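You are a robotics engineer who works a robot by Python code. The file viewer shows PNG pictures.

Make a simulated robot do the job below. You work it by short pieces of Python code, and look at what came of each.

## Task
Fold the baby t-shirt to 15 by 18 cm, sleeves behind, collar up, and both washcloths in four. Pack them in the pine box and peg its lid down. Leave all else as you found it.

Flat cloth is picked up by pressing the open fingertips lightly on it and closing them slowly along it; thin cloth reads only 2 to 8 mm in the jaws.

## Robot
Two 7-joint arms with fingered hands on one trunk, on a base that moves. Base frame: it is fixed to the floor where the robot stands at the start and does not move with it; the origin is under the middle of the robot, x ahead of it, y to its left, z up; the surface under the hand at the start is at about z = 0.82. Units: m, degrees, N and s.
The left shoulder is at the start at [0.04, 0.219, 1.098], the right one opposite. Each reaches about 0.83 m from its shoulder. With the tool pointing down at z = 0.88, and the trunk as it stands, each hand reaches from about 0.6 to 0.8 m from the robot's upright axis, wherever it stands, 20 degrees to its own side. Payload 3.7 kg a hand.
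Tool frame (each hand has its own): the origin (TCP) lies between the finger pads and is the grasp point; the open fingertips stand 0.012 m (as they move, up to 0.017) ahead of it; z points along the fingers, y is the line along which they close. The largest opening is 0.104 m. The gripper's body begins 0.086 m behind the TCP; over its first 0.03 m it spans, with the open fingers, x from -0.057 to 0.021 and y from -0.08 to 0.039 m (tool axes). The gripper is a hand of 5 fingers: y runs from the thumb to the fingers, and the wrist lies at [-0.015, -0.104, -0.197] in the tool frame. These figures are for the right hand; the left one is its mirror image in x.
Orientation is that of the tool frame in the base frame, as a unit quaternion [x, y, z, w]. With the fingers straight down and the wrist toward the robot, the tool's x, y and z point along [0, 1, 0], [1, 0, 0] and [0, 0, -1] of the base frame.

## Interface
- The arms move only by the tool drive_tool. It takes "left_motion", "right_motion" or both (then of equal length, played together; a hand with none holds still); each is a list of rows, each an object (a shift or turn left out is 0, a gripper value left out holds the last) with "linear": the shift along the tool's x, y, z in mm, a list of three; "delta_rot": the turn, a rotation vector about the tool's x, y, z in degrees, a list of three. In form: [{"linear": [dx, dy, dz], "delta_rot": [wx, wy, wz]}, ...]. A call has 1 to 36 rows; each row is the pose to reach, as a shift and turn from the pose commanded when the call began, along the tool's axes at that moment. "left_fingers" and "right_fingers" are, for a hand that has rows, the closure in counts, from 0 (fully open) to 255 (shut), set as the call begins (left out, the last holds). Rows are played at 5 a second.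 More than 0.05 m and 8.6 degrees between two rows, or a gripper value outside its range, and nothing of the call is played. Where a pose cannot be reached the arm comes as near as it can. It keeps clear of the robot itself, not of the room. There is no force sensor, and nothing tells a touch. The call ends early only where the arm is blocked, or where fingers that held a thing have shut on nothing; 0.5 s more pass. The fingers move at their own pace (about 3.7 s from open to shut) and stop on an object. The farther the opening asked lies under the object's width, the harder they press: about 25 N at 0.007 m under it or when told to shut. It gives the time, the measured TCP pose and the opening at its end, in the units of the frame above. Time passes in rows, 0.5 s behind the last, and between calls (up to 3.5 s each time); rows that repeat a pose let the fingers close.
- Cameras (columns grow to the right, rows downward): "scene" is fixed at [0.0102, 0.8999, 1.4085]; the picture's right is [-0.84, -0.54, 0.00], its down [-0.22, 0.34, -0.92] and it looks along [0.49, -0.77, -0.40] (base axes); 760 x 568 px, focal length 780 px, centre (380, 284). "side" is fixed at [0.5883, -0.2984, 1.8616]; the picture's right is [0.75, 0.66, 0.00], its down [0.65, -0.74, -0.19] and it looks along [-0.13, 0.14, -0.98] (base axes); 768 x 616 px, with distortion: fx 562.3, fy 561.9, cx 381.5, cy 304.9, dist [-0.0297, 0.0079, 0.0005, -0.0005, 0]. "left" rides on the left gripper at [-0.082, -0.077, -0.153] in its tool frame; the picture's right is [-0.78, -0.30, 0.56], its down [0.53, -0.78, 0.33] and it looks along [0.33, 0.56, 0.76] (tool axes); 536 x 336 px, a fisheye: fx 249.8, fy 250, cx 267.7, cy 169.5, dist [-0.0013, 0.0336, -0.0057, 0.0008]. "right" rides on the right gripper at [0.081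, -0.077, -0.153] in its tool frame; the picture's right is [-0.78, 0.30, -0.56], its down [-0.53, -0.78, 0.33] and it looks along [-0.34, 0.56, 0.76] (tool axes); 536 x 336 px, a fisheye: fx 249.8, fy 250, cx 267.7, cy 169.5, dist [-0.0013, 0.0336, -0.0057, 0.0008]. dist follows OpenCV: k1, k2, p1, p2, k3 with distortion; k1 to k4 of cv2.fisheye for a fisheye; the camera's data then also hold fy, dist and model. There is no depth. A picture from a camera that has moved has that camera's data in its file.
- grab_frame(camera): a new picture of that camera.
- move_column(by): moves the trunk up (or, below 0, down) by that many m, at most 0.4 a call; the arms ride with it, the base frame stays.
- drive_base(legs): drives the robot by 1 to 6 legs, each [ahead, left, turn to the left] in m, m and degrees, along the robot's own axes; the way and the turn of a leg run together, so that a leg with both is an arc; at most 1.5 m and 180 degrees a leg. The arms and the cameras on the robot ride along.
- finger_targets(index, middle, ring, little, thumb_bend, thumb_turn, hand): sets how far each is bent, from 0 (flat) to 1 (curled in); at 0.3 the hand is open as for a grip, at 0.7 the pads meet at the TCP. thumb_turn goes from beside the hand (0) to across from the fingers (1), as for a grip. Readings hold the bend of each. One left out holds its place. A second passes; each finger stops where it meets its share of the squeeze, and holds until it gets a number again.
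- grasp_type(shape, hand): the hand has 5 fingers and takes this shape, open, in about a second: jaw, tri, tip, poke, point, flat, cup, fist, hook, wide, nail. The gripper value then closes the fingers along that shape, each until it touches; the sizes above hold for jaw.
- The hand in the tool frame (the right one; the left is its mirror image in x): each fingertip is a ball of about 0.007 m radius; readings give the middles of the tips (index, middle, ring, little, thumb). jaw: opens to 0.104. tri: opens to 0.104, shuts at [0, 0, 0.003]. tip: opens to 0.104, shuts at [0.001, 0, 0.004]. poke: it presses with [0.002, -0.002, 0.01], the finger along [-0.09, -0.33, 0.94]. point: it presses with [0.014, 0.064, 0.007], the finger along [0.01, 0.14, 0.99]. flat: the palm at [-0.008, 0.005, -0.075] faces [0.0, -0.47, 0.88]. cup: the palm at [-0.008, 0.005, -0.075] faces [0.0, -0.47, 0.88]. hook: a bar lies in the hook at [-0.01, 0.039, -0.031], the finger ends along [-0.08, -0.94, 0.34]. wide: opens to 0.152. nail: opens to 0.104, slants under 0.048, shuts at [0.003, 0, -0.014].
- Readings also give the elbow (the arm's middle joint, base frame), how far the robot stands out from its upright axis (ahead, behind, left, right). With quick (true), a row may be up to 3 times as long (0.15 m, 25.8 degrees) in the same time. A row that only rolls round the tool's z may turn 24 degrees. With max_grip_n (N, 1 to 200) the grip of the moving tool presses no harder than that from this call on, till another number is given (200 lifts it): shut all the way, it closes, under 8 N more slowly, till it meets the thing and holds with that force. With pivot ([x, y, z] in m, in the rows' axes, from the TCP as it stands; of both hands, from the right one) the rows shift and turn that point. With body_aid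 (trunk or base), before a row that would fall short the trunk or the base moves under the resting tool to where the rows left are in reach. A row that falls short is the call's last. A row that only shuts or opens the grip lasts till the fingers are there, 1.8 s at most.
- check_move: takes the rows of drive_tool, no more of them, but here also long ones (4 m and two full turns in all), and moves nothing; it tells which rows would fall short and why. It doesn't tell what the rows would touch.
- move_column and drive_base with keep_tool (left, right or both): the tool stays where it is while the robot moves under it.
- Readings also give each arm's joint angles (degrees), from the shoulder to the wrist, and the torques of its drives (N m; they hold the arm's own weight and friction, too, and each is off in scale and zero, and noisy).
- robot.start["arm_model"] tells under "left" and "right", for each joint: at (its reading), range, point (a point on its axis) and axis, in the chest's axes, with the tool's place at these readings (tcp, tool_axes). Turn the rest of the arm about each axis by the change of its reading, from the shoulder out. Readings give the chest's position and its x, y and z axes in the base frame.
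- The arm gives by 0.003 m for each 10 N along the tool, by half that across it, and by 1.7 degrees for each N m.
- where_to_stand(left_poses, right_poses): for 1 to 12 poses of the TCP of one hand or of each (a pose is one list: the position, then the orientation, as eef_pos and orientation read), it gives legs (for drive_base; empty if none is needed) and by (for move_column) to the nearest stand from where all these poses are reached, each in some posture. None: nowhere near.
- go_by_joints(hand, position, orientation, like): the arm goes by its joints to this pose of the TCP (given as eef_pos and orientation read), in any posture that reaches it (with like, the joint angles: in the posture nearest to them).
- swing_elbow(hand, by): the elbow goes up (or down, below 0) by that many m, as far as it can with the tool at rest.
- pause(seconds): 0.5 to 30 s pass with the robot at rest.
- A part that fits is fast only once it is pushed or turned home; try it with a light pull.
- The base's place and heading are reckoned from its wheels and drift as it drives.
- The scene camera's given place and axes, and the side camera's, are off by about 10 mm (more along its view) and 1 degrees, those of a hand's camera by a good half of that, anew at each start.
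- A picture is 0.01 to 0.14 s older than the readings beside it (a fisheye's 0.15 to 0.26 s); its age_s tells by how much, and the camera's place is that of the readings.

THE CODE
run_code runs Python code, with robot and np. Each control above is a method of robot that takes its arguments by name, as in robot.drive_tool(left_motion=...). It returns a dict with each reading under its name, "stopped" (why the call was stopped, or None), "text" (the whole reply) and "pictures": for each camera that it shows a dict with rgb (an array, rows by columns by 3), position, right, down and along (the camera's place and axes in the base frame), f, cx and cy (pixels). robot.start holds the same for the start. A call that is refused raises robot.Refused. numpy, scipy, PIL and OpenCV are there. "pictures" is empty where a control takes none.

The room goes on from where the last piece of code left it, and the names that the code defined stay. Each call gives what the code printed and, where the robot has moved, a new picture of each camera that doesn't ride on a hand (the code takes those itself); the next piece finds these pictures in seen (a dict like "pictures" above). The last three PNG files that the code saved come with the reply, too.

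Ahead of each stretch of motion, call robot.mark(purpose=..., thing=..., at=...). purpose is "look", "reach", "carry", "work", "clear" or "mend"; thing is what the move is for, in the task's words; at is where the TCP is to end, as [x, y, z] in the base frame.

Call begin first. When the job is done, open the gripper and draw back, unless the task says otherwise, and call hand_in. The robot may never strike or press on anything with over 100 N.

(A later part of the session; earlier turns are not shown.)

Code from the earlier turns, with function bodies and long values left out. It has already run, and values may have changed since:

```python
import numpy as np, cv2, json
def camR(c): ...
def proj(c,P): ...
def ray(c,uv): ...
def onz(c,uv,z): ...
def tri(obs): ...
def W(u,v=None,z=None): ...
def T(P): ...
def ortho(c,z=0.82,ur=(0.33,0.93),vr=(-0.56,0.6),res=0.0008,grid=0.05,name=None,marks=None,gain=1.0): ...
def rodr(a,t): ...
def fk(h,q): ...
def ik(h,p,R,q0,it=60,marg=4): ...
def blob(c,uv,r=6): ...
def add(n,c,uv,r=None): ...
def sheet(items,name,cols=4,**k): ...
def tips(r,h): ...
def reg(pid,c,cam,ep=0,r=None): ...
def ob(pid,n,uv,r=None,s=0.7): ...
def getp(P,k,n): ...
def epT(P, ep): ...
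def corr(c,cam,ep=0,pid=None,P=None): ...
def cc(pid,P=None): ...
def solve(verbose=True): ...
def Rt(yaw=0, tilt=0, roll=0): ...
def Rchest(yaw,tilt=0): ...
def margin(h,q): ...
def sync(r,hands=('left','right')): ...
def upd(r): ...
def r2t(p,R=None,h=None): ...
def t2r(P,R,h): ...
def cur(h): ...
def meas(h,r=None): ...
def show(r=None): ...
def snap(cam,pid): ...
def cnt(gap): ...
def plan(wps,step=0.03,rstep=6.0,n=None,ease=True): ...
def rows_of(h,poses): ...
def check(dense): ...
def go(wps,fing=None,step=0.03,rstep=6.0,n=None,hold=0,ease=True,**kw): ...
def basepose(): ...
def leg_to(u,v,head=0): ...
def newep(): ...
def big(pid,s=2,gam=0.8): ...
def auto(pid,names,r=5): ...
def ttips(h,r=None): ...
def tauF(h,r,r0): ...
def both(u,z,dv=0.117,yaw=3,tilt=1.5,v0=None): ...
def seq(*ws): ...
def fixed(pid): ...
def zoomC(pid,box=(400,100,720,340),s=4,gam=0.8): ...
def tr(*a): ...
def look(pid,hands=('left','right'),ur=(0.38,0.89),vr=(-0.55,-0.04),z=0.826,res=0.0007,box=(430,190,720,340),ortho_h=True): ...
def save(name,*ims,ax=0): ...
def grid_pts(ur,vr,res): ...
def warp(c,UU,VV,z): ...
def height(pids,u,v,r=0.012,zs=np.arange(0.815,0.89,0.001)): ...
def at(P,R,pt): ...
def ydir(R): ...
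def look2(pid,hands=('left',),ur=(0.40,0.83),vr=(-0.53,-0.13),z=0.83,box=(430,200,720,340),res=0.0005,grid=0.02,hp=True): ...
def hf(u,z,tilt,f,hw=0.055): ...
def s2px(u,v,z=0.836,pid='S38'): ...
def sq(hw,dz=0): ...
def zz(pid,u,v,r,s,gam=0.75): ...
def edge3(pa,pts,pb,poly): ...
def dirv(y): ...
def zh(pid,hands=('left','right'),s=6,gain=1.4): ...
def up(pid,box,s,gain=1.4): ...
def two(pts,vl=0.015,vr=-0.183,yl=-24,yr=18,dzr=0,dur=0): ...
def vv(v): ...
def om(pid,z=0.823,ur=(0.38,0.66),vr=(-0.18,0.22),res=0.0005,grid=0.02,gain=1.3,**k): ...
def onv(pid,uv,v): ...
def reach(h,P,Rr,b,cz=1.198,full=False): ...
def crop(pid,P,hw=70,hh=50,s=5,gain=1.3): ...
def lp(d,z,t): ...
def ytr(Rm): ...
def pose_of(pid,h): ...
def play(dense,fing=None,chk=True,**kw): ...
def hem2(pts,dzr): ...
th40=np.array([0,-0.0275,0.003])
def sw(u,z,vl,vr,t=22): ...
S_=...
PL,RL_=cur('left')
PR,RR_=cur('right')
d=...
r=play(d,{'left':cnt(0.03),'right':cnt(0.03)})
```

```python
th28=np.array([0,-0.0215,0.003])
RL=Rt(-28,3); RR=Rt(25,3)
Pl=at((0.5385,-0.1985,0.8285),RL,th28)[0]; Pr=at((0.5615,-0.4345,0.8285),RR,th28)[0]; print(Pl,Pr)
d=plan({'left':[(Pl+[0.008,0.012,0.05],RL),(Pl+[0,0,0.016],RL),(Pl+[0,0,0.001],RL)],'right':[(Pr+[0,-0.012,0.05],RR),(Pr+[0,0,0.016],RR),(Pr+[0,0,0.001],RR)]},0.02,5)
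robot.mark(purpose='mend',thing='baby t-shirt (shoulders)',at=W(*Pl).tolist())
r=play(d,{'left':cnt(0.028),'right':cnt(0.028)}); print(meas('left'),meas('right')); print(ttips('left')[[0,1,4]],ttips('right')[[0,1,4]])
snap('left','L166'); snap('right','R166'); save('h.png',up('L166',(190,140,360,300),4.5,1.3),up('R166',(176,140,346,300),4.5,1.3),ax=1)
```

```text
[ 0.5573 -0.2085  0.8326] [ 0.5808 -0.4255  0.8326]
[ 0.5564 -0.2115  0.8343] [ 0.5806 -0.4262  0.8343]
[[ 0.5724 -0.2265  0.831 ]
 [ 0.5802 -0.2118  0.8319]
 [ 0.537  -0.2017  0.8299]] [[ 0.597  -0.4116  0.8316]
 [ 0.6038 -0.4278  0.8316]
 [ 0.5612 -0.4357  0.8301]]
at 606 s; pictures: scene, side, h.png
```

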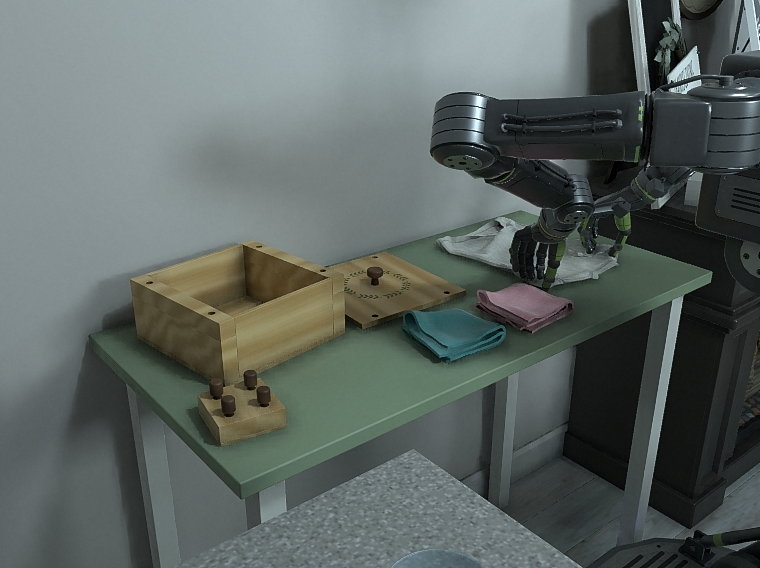

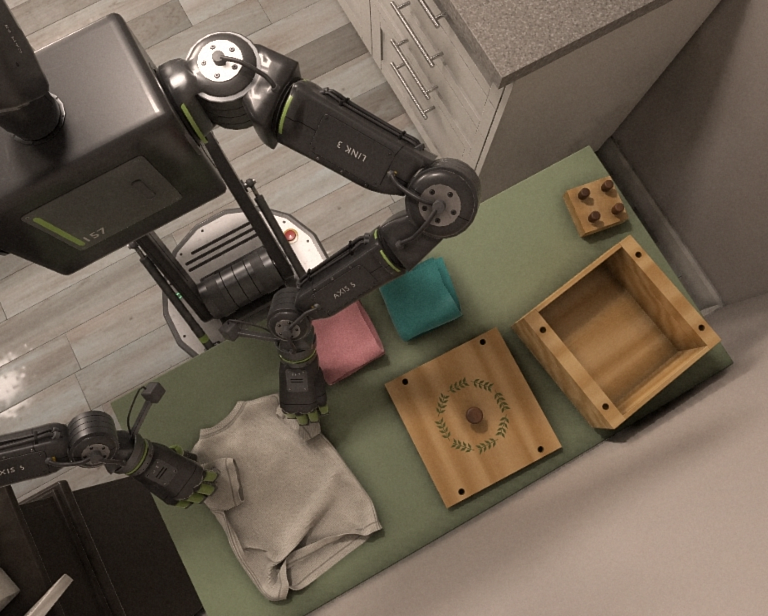

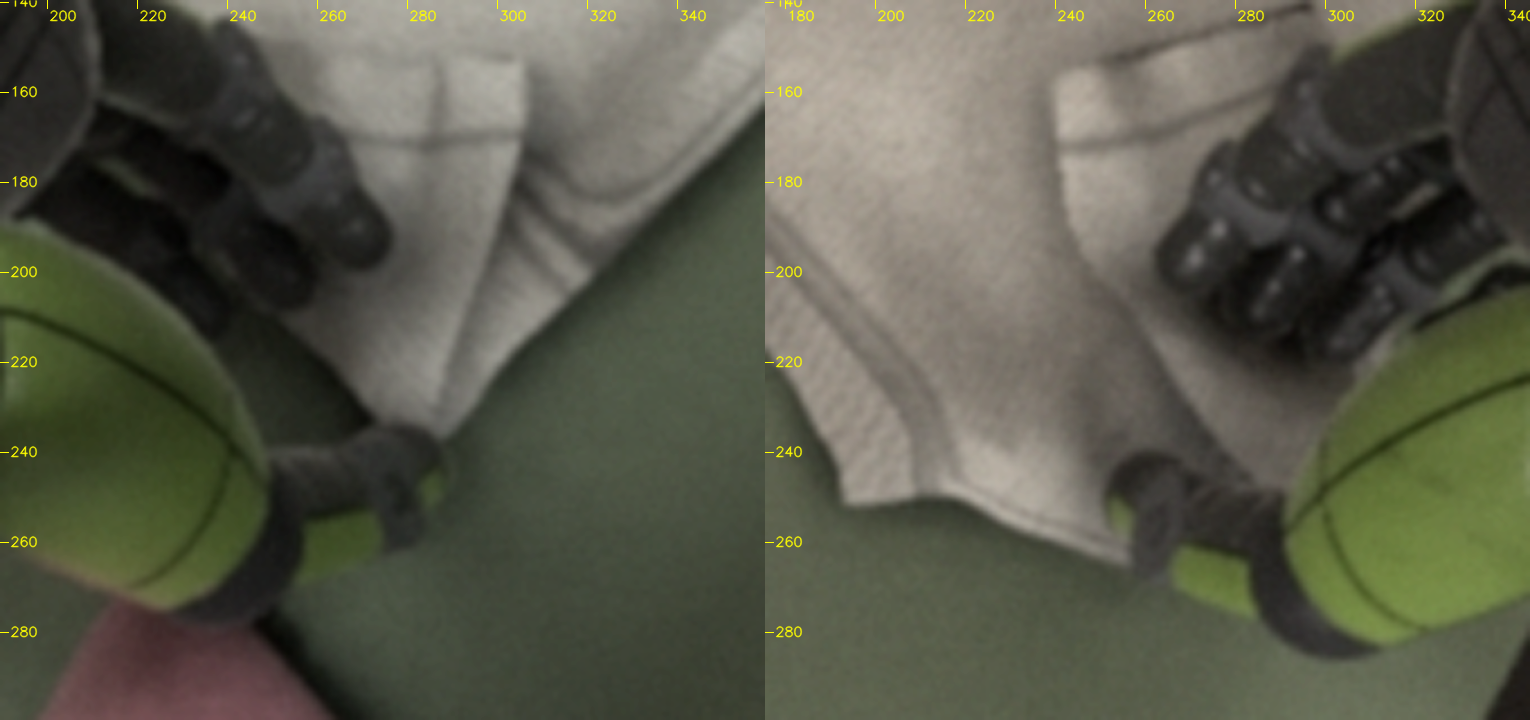

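```python
Pl2=Pl+[0.001,0,-0.001]; Pr2=Pr+[0,0,-0.001]
r=play({'left':[(Pl2,RL)]*7,'right':[(Pr2,RR)]*7},{'left':255,'right':255})
d=plan({'left':[(Pl2+[0.006,0,0.03],RL),((0.60,-0.208,0.93),Rt(-30,0))],'right':[(Pr2+[0.002,0,0.03],RR),((0.60,-0.428,0.93),Rt(25,0))]},0.016,5)
robot.mark(purpose='mend',thing='baby t-shirt (hang out)',at=W(0.76,-0.208,1.17).tolist())
r=play(d); show(r)
look2('167',['left','right'],box=(420,150,660,310),ur=(0.46,0.89),vr=(-0.49,-0.13),z=0.83,res=0.0007)
```

```text
t 610.3 stopped None chest [0.0492, -0.3252, 1.1982] base [0.0473, -0.326, -17.9]
left at [ 0.5992 -0.2109  0.9308] cmd [ 0.6   -0.208  0.93 ] gap 0.0 q [106.0, 35.0, -123.0, 119.0, 50.0, -45.0, 75.0] tau [12.12, -2.5, 7.17, -1.09, -0.66, 0.04, 0.17]
right at [ 0.5997 -0.4298  0.9294] cmd [ 0.6   -0.428  0.93 ] gap 0.0 q [105.0, 50.0, -123.0, 123.0, 48.0, -45.0, 68.0] tau [13.12, -1.38, 4.67, -0.6, -0.25, 0.13, -0.11]
at 611 s; pictures: scene, side, a167.png, c167.png, h167.png
```

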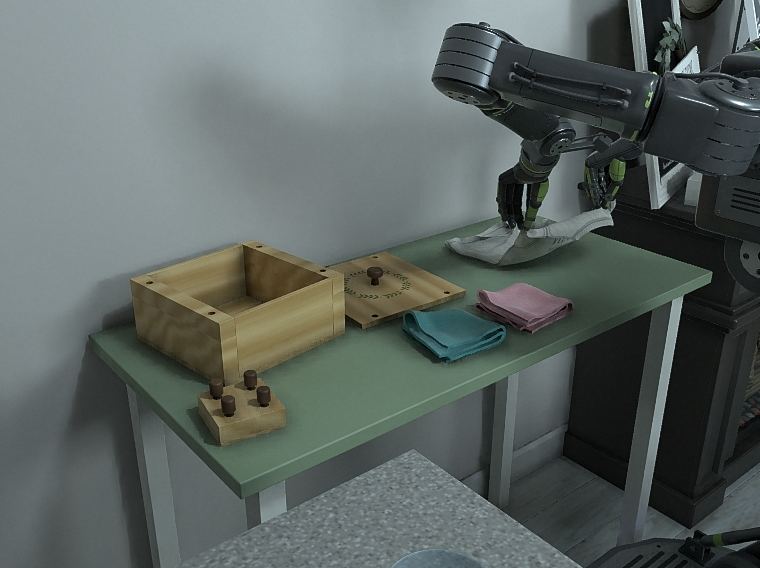

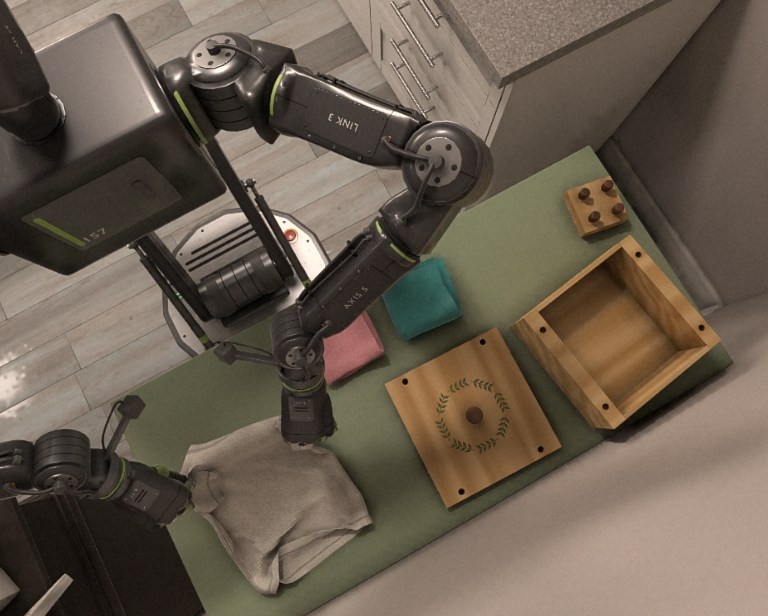

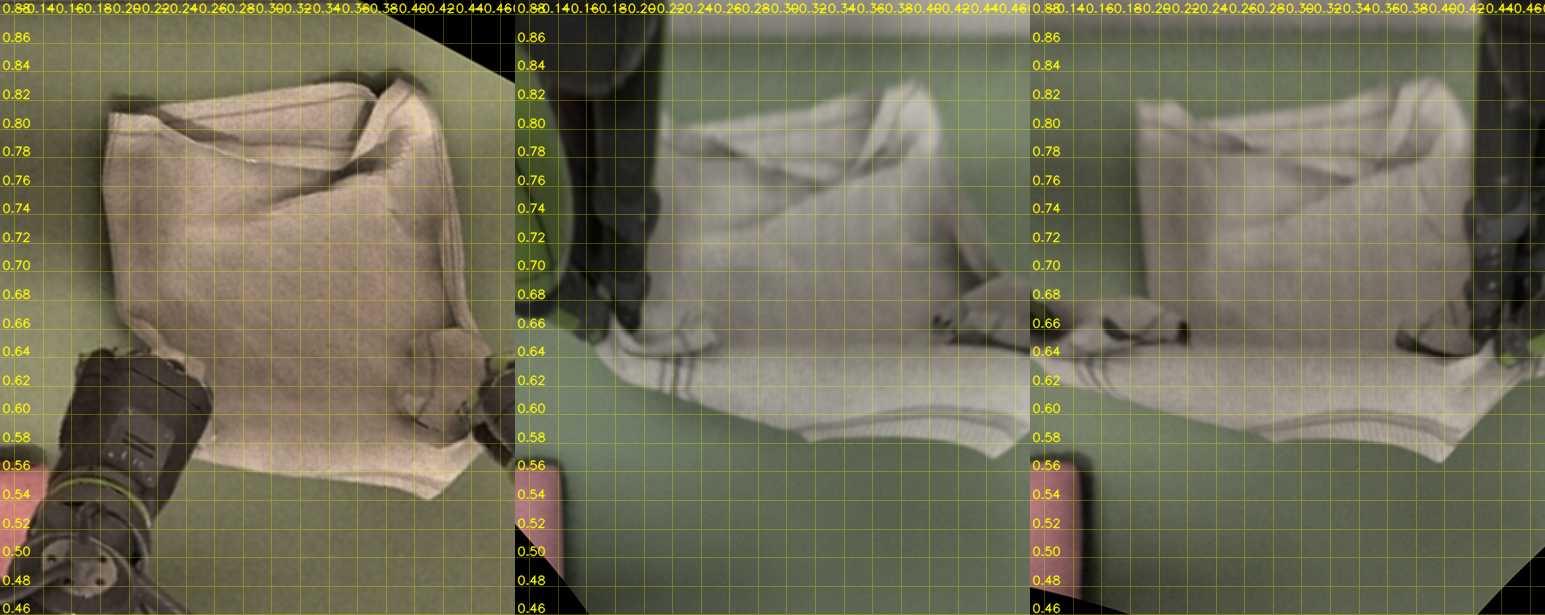

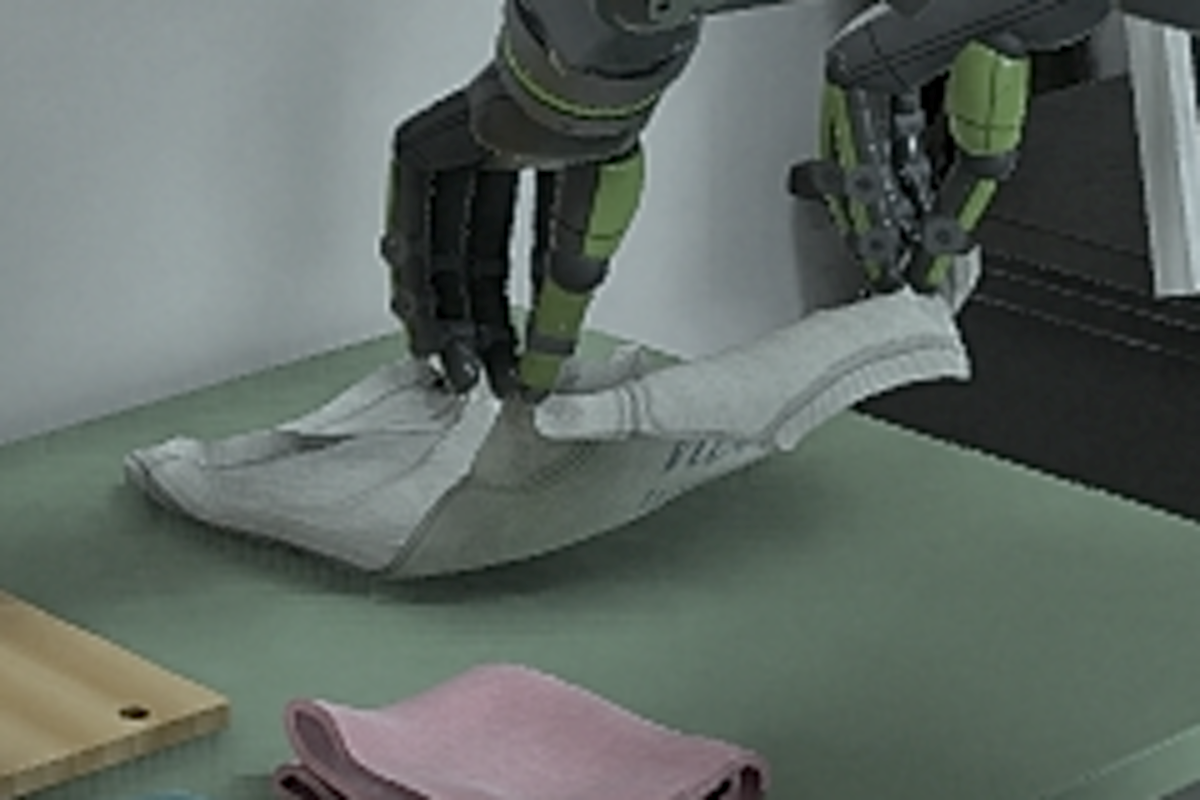

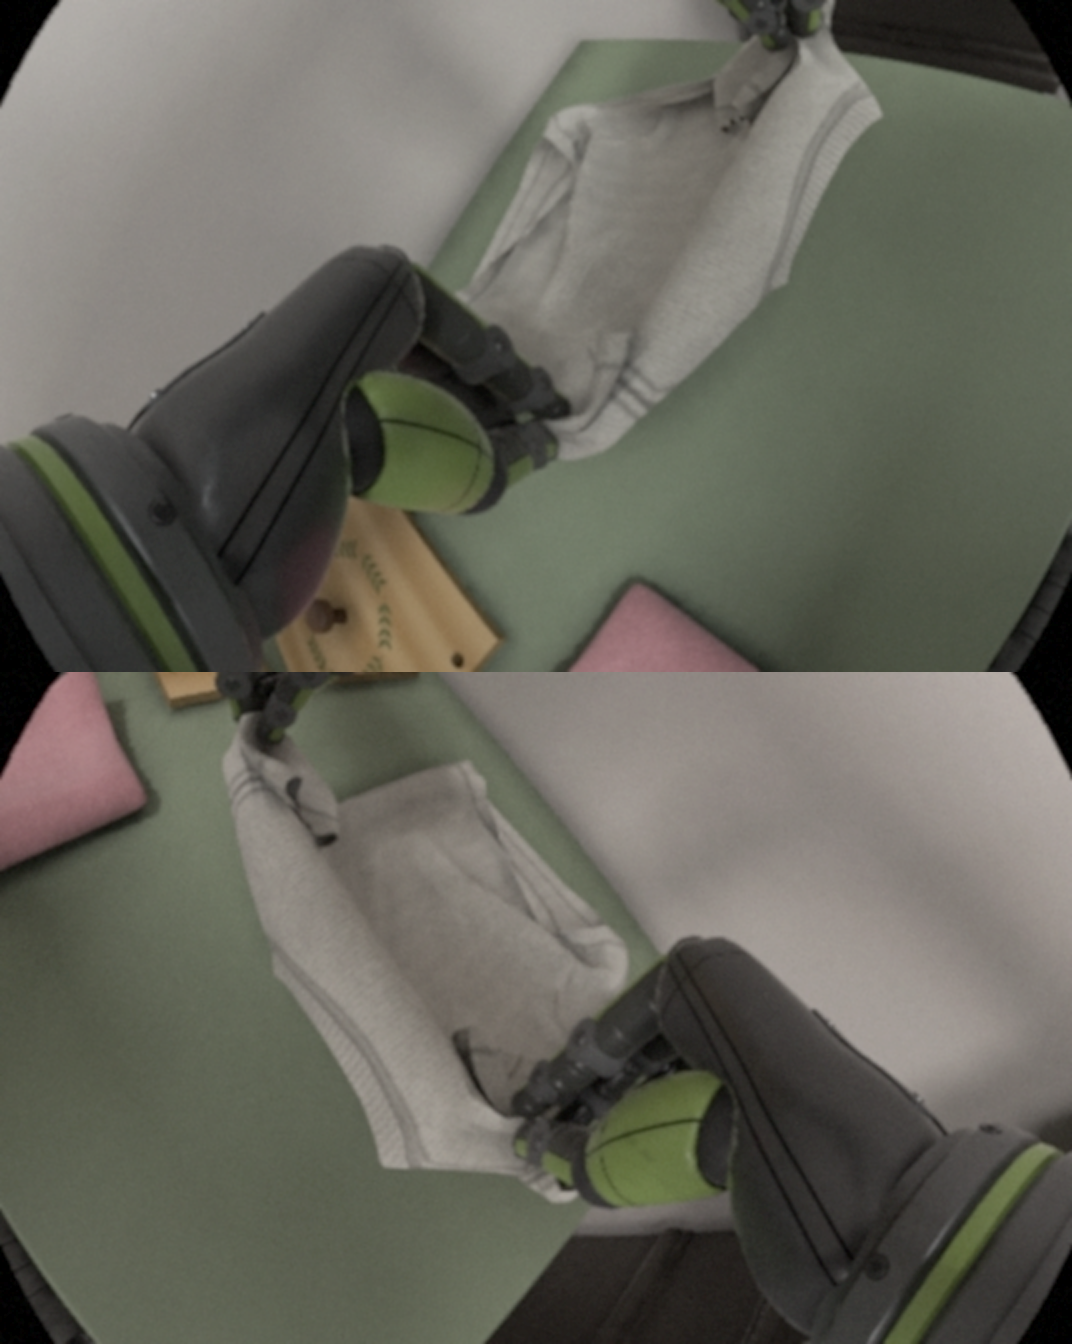

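```python
d=plan({'left':[((0.68,-0.207,1.05),Rt(-30,-3)),((0.745,-0.205,1.16),Rt(-30,-4))],'right':[((0.68,-0.43,1.05),Rt(25,-3)),((0.745,-0.431,1.16),Rt(25,-4))]},0.022,5)
r=play(d); show(r); print(T(np.array(r['left_elbow'])),T(np.array(r['right_elbow'])))
look2('168',['left','right'],box=(400,50,620,290),ur=(0.46,0.89),vr=(-0.49,-0.13),z=0.83,res=0.0007)
```

```text
t 614.2 stopped None chest [0.0503, -0.3256, 1.1978] base [0.0473, -0.326, -17.9]
left at [ 0.7443 -0.2092  1.161 ] cmd [ 0.745 -0.205  1.16 ] gap 0.0 q [120.0, 23.0, -109.0, 72.0, 108.0, -61.0, 18.0] tau [15.13, -1.19, 6.59, -3.2, -0.44, 0.58, 0.13]
right at [ 0.7447 -0.4337  1.1588] cmd [ 0.745 -0.431  1.16 ] gap 0.0 q [121.0, 33.0, -110.0, 76.0, 106.0, -62.0, 17.0] tau [16.6, -1.23, 4.57, -3.26, -0.13, 0.49, -0.07]
[0.4454 0.0429 1.343 ] [ 0.4435 -0.6582  1.334 ]
at 615 s; pictures: scene, side, a168.png, c168.png, h168.png
```

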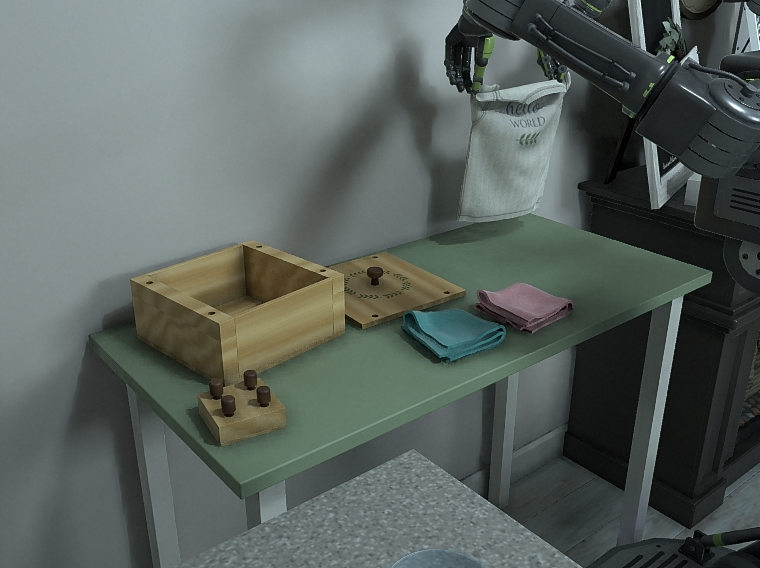

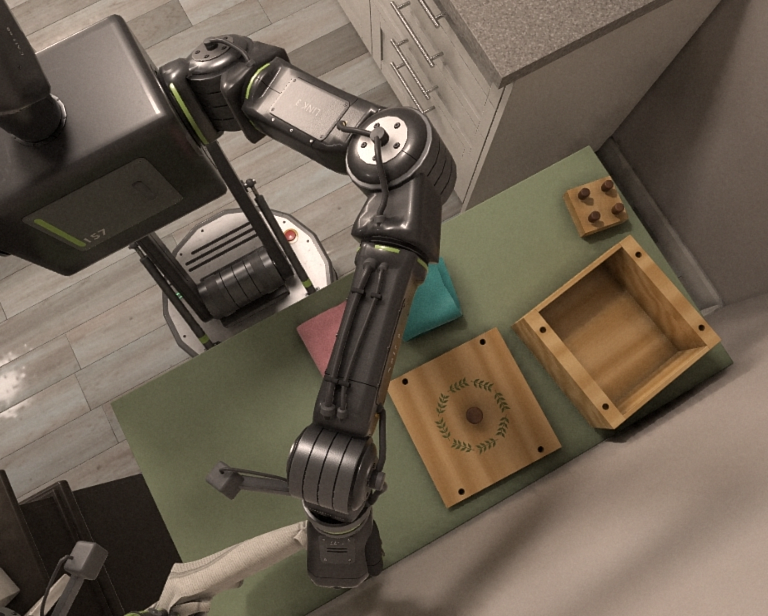

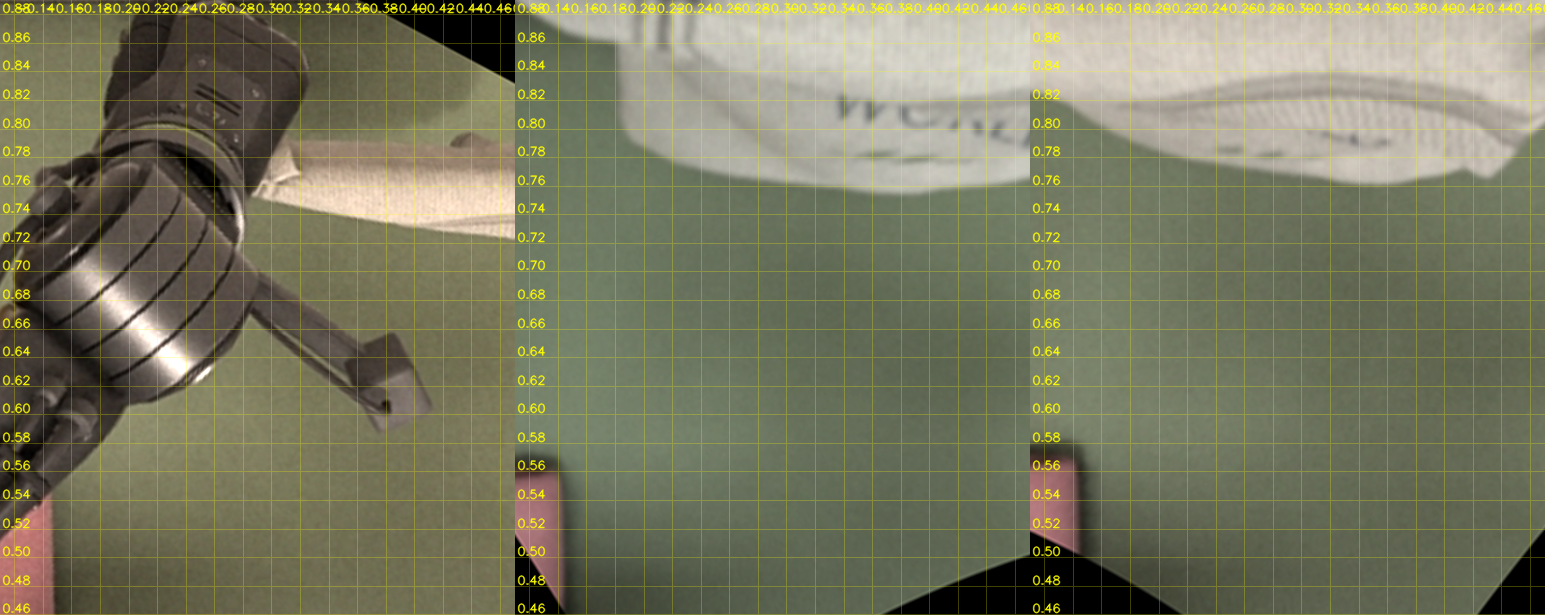

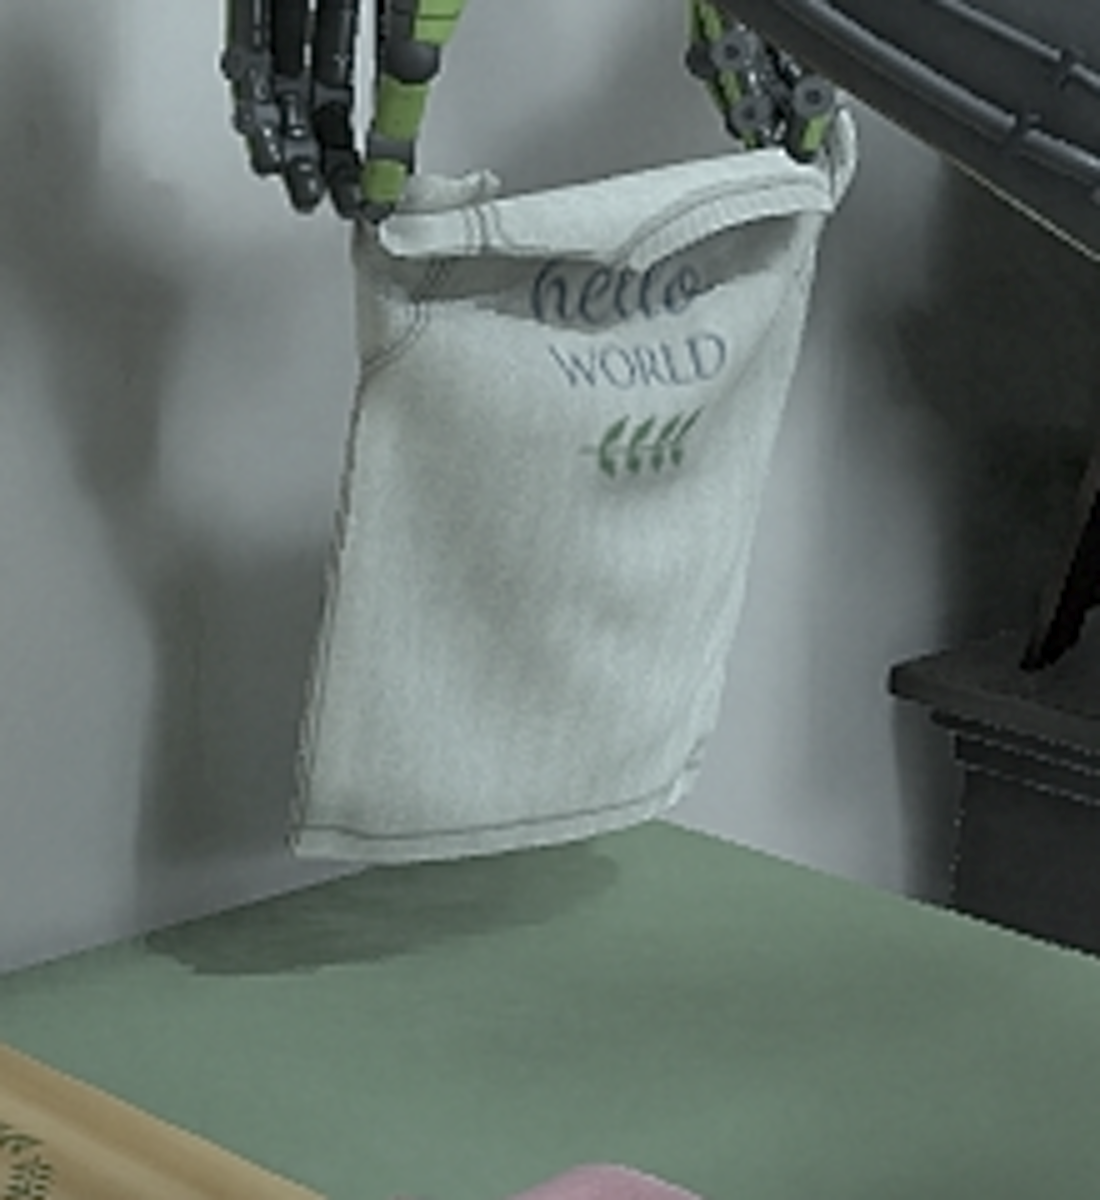

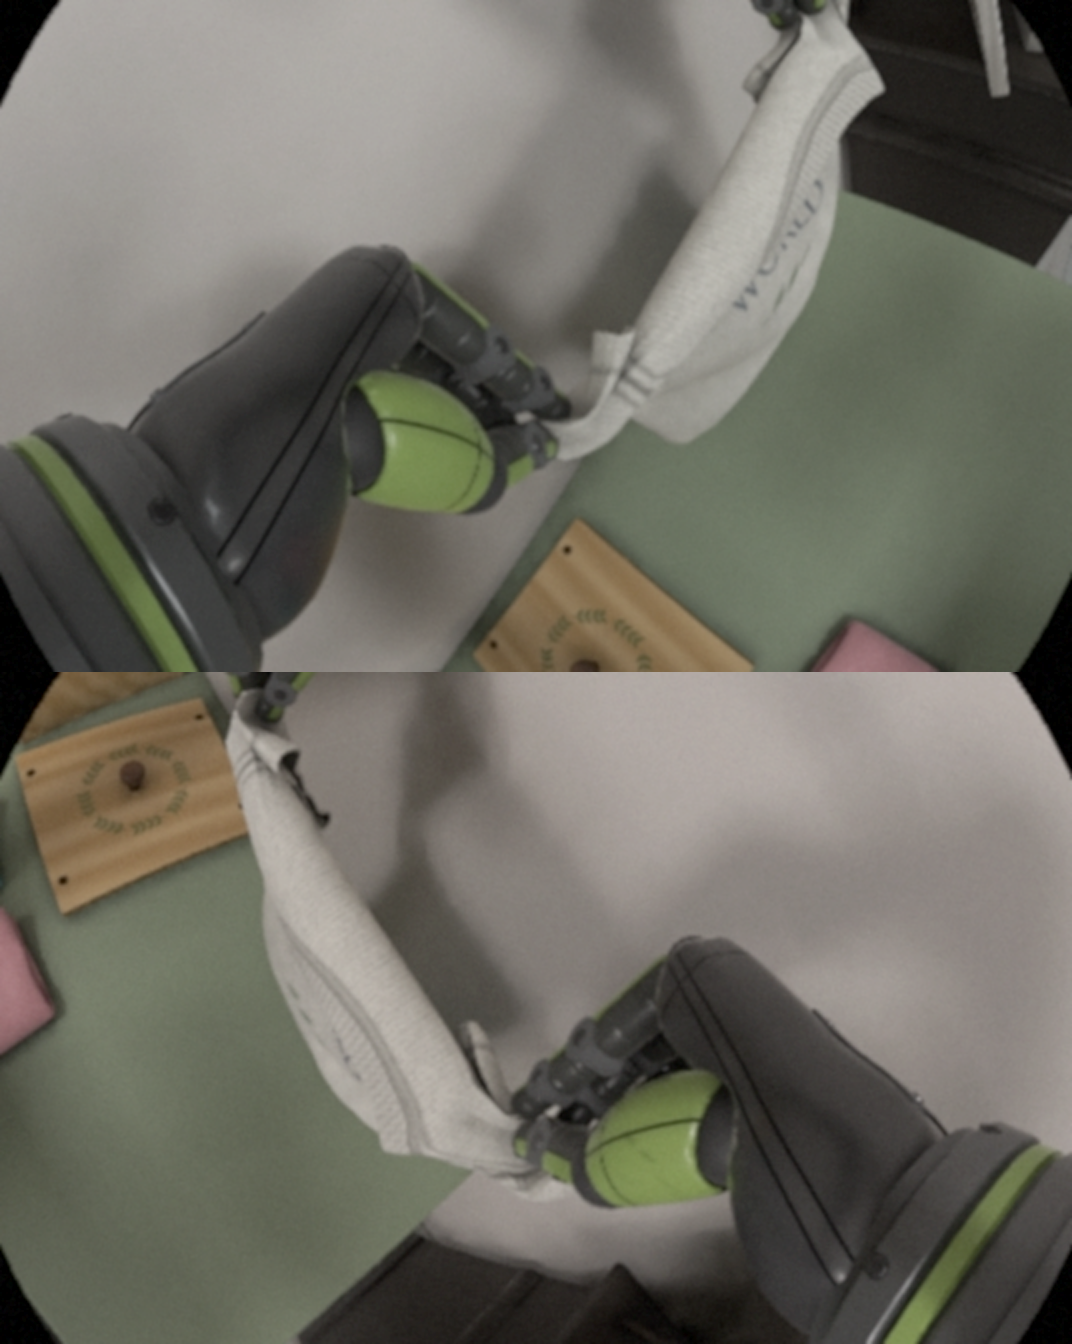

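```python
def sh2(pts): return {'left':[((u,-0.219,z),Rt(-32,t)) for u,z,t in pts],'right':[((u,-0.445,z),Rt(27,t)) for u,z,t in pts]}
d=plan(sh2([(0.765,1.135,-4),(0.745,1.10,-4),(0.66,1.02,-4),(0.56,0.93,-6),(0.505,0.875,-8)]),0.017,5)
print(len(d['left']))
robot.mark(purpose='mend',thing='baby t-shirt (lay flat)',at=W(0.49,-0.219,0.85).tolist())
r=play(d); show(r)
look2('169',['left','right'],box=(440,170,680,320),ur=(0.40,0.84),vr=(-0.51,-0.15),z=0.83,res=0.0007)
```

```text
27
t 620.6 stopped None chest [0.0488, -0.3253, 1.1992] base [0.0473, -0.326, -17.9]
left at [ 0.5043 -0.2222  0.876 ] cmd [ 0.505 -0.219  0.875] gap 0.0 q [101.0, 29.0, -128.0, 129.0, 43.0, -53.0, 88.0] tau [12.06, -0.91, 5.99, 0.49, -0.44, -0.07, 0.07]
right at [ 0.5049 -0.4468  0.8744] cmd [ 0.505 -0.445  0.875] gap 0.0 q [96.0, 56.0, -125.0, 133.0, 41.0, -52.0, 70.0] tau [11.08, -0.5, 3.74, 0.42, -0.15, 0.01, -0.13]
at 621 s; pictures: scene, side, a169.png, c169.png, h169.png
```

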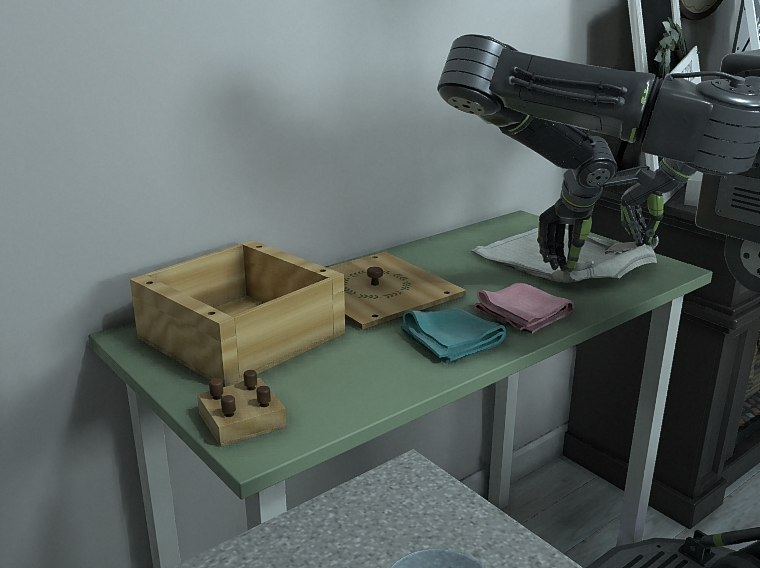

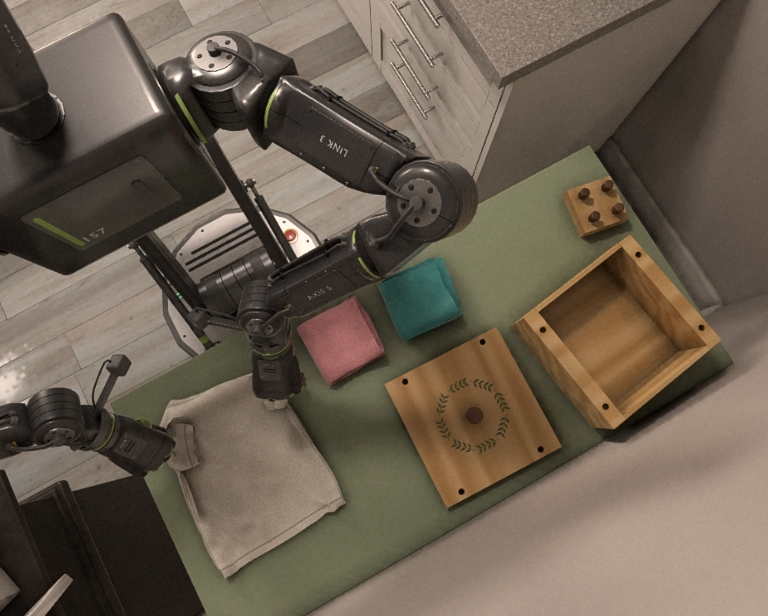

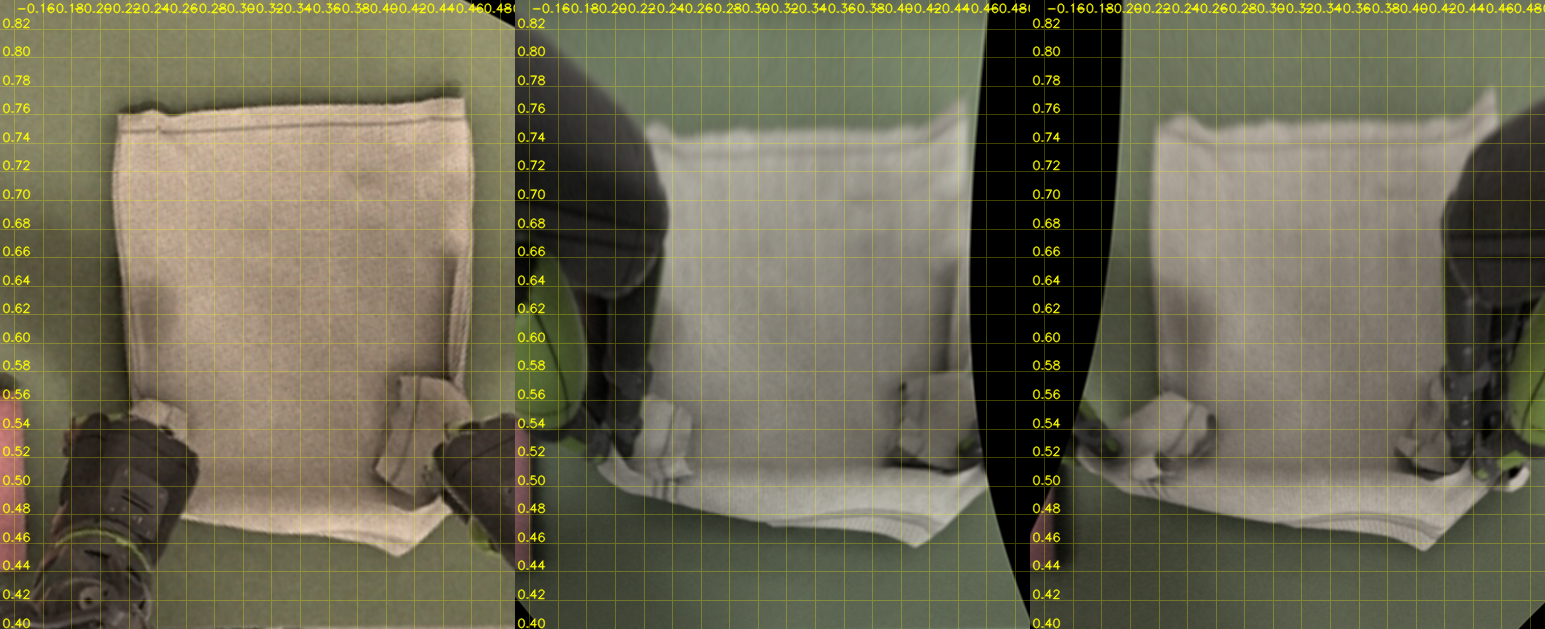

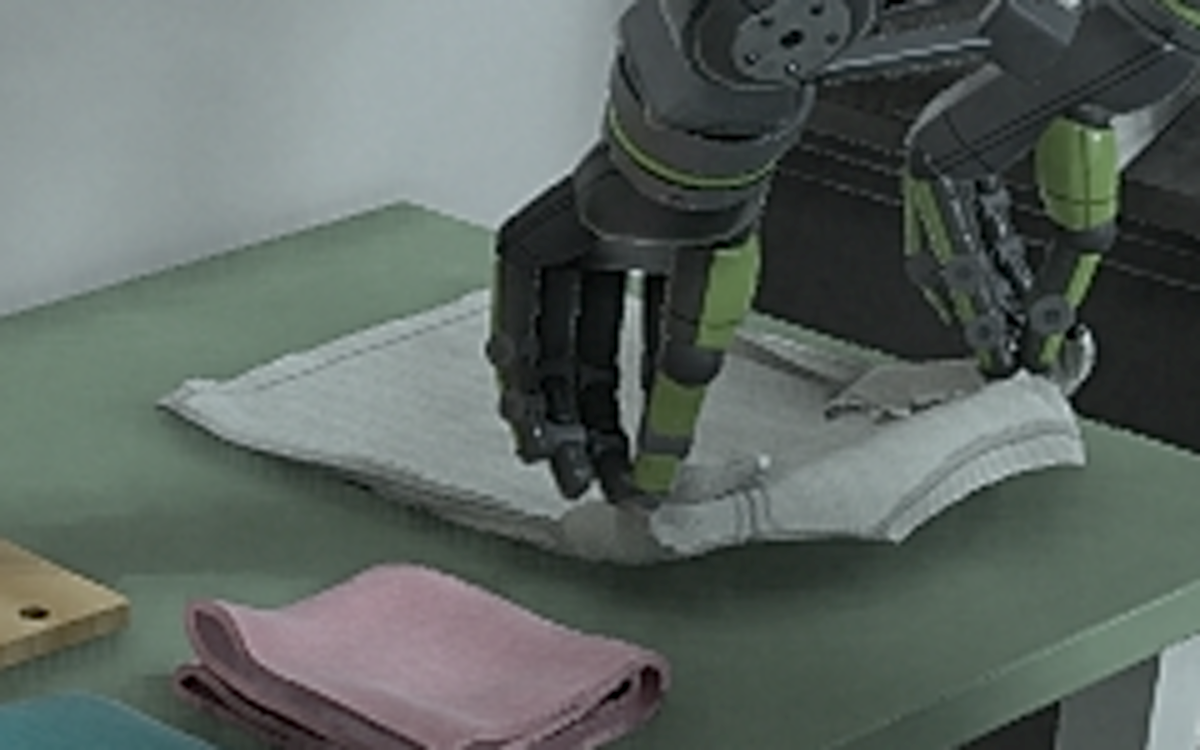

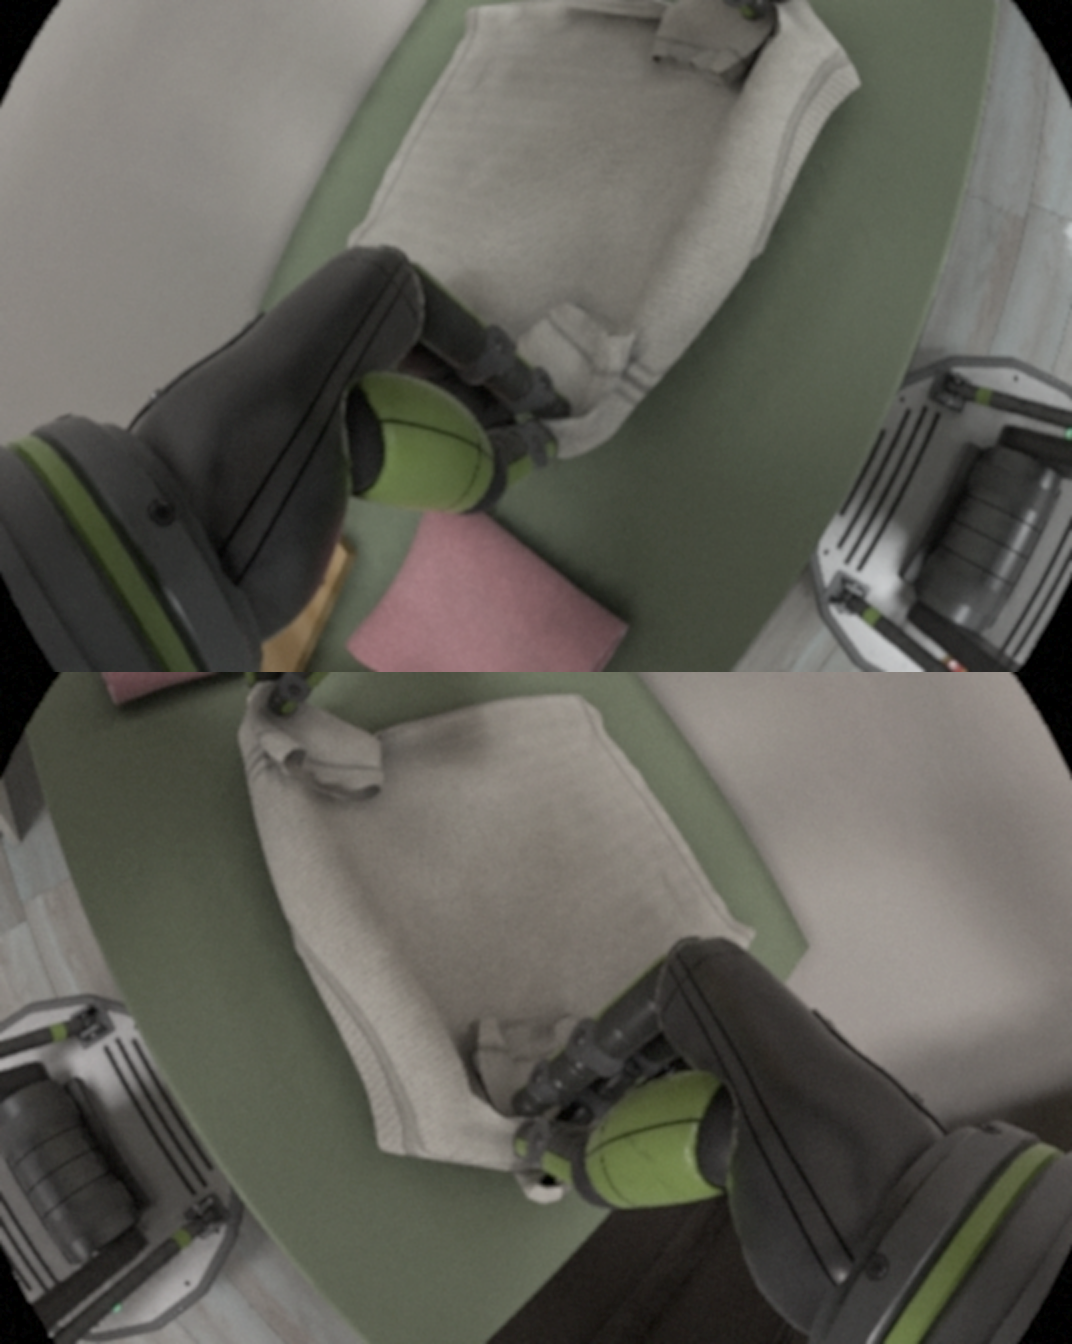

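```python
d=plan(sh2([(0.49,0.864,-13),(0.494,0.847,-14)]),0.012,5); r=play(d)
PL,RL_=cur('left'); PR,RR_=cur('right')
d=plan({'left':[(PL+[0,0.002,0.035],Rt(-33,-9)),((0.60,-0.20,0.93),Rt(-50,-2)),((0.725,-0.205,0.895),Rt(-72,1))],
        'right':[(PR+[0,-0.002,0.035],Rt(28,-9)),((0.50,-0.42,0.925),Rt(40,-4)),((0.51,-0.36,0.935),Rt(55,0))]},0.03,6)
d['left']=[(PL,RL_)]*7+d['left']; d['right']=[(PR,RR_)]*7+d['right']
robot.mark(purpose='reach',thing='baby t-shirt (left side)',at=W(0.745,-0.235,0.835).tolist())
r=play(d,{'left':cnt(0.028),'right':cnt(0.028)}); show(r)
look2('170',['left','right'],box=(440,170,680,320),ur=(0.40,0.84),vr=(-0.51,-0.15),z=0.826,res=0.0007)
```

```text
t 627.2 stopped None chest [0.0495, -0.3254, 1.1984] base [0.0473, -0.326, -17.9]
left at [ 0.7247 -0.2075  0.8956] cmd [ 0.725 -0.205  0.895] gap 0.029 q [86.0, 28.0, -103.0, 68.0, 119.0, -44.0, -46.0] tau [15.46, -1.66, 7.53, -0.32, 0.39, 0.46, 0.15]
right at [ 0.5097 -0.3612  0.935 ] cmd [ 0.51  -0.36   0.935] gap 0.0285 q [102.0, 48.0, -119.0, 133.0, 54.0, -39.0, 45.0] tau [10.88, -1.58, 4.35, -0.64, -0.01, 0.54, -0.08]
at 627 s; pictures: scene, side, a170.png, c170.png, h170.png
```

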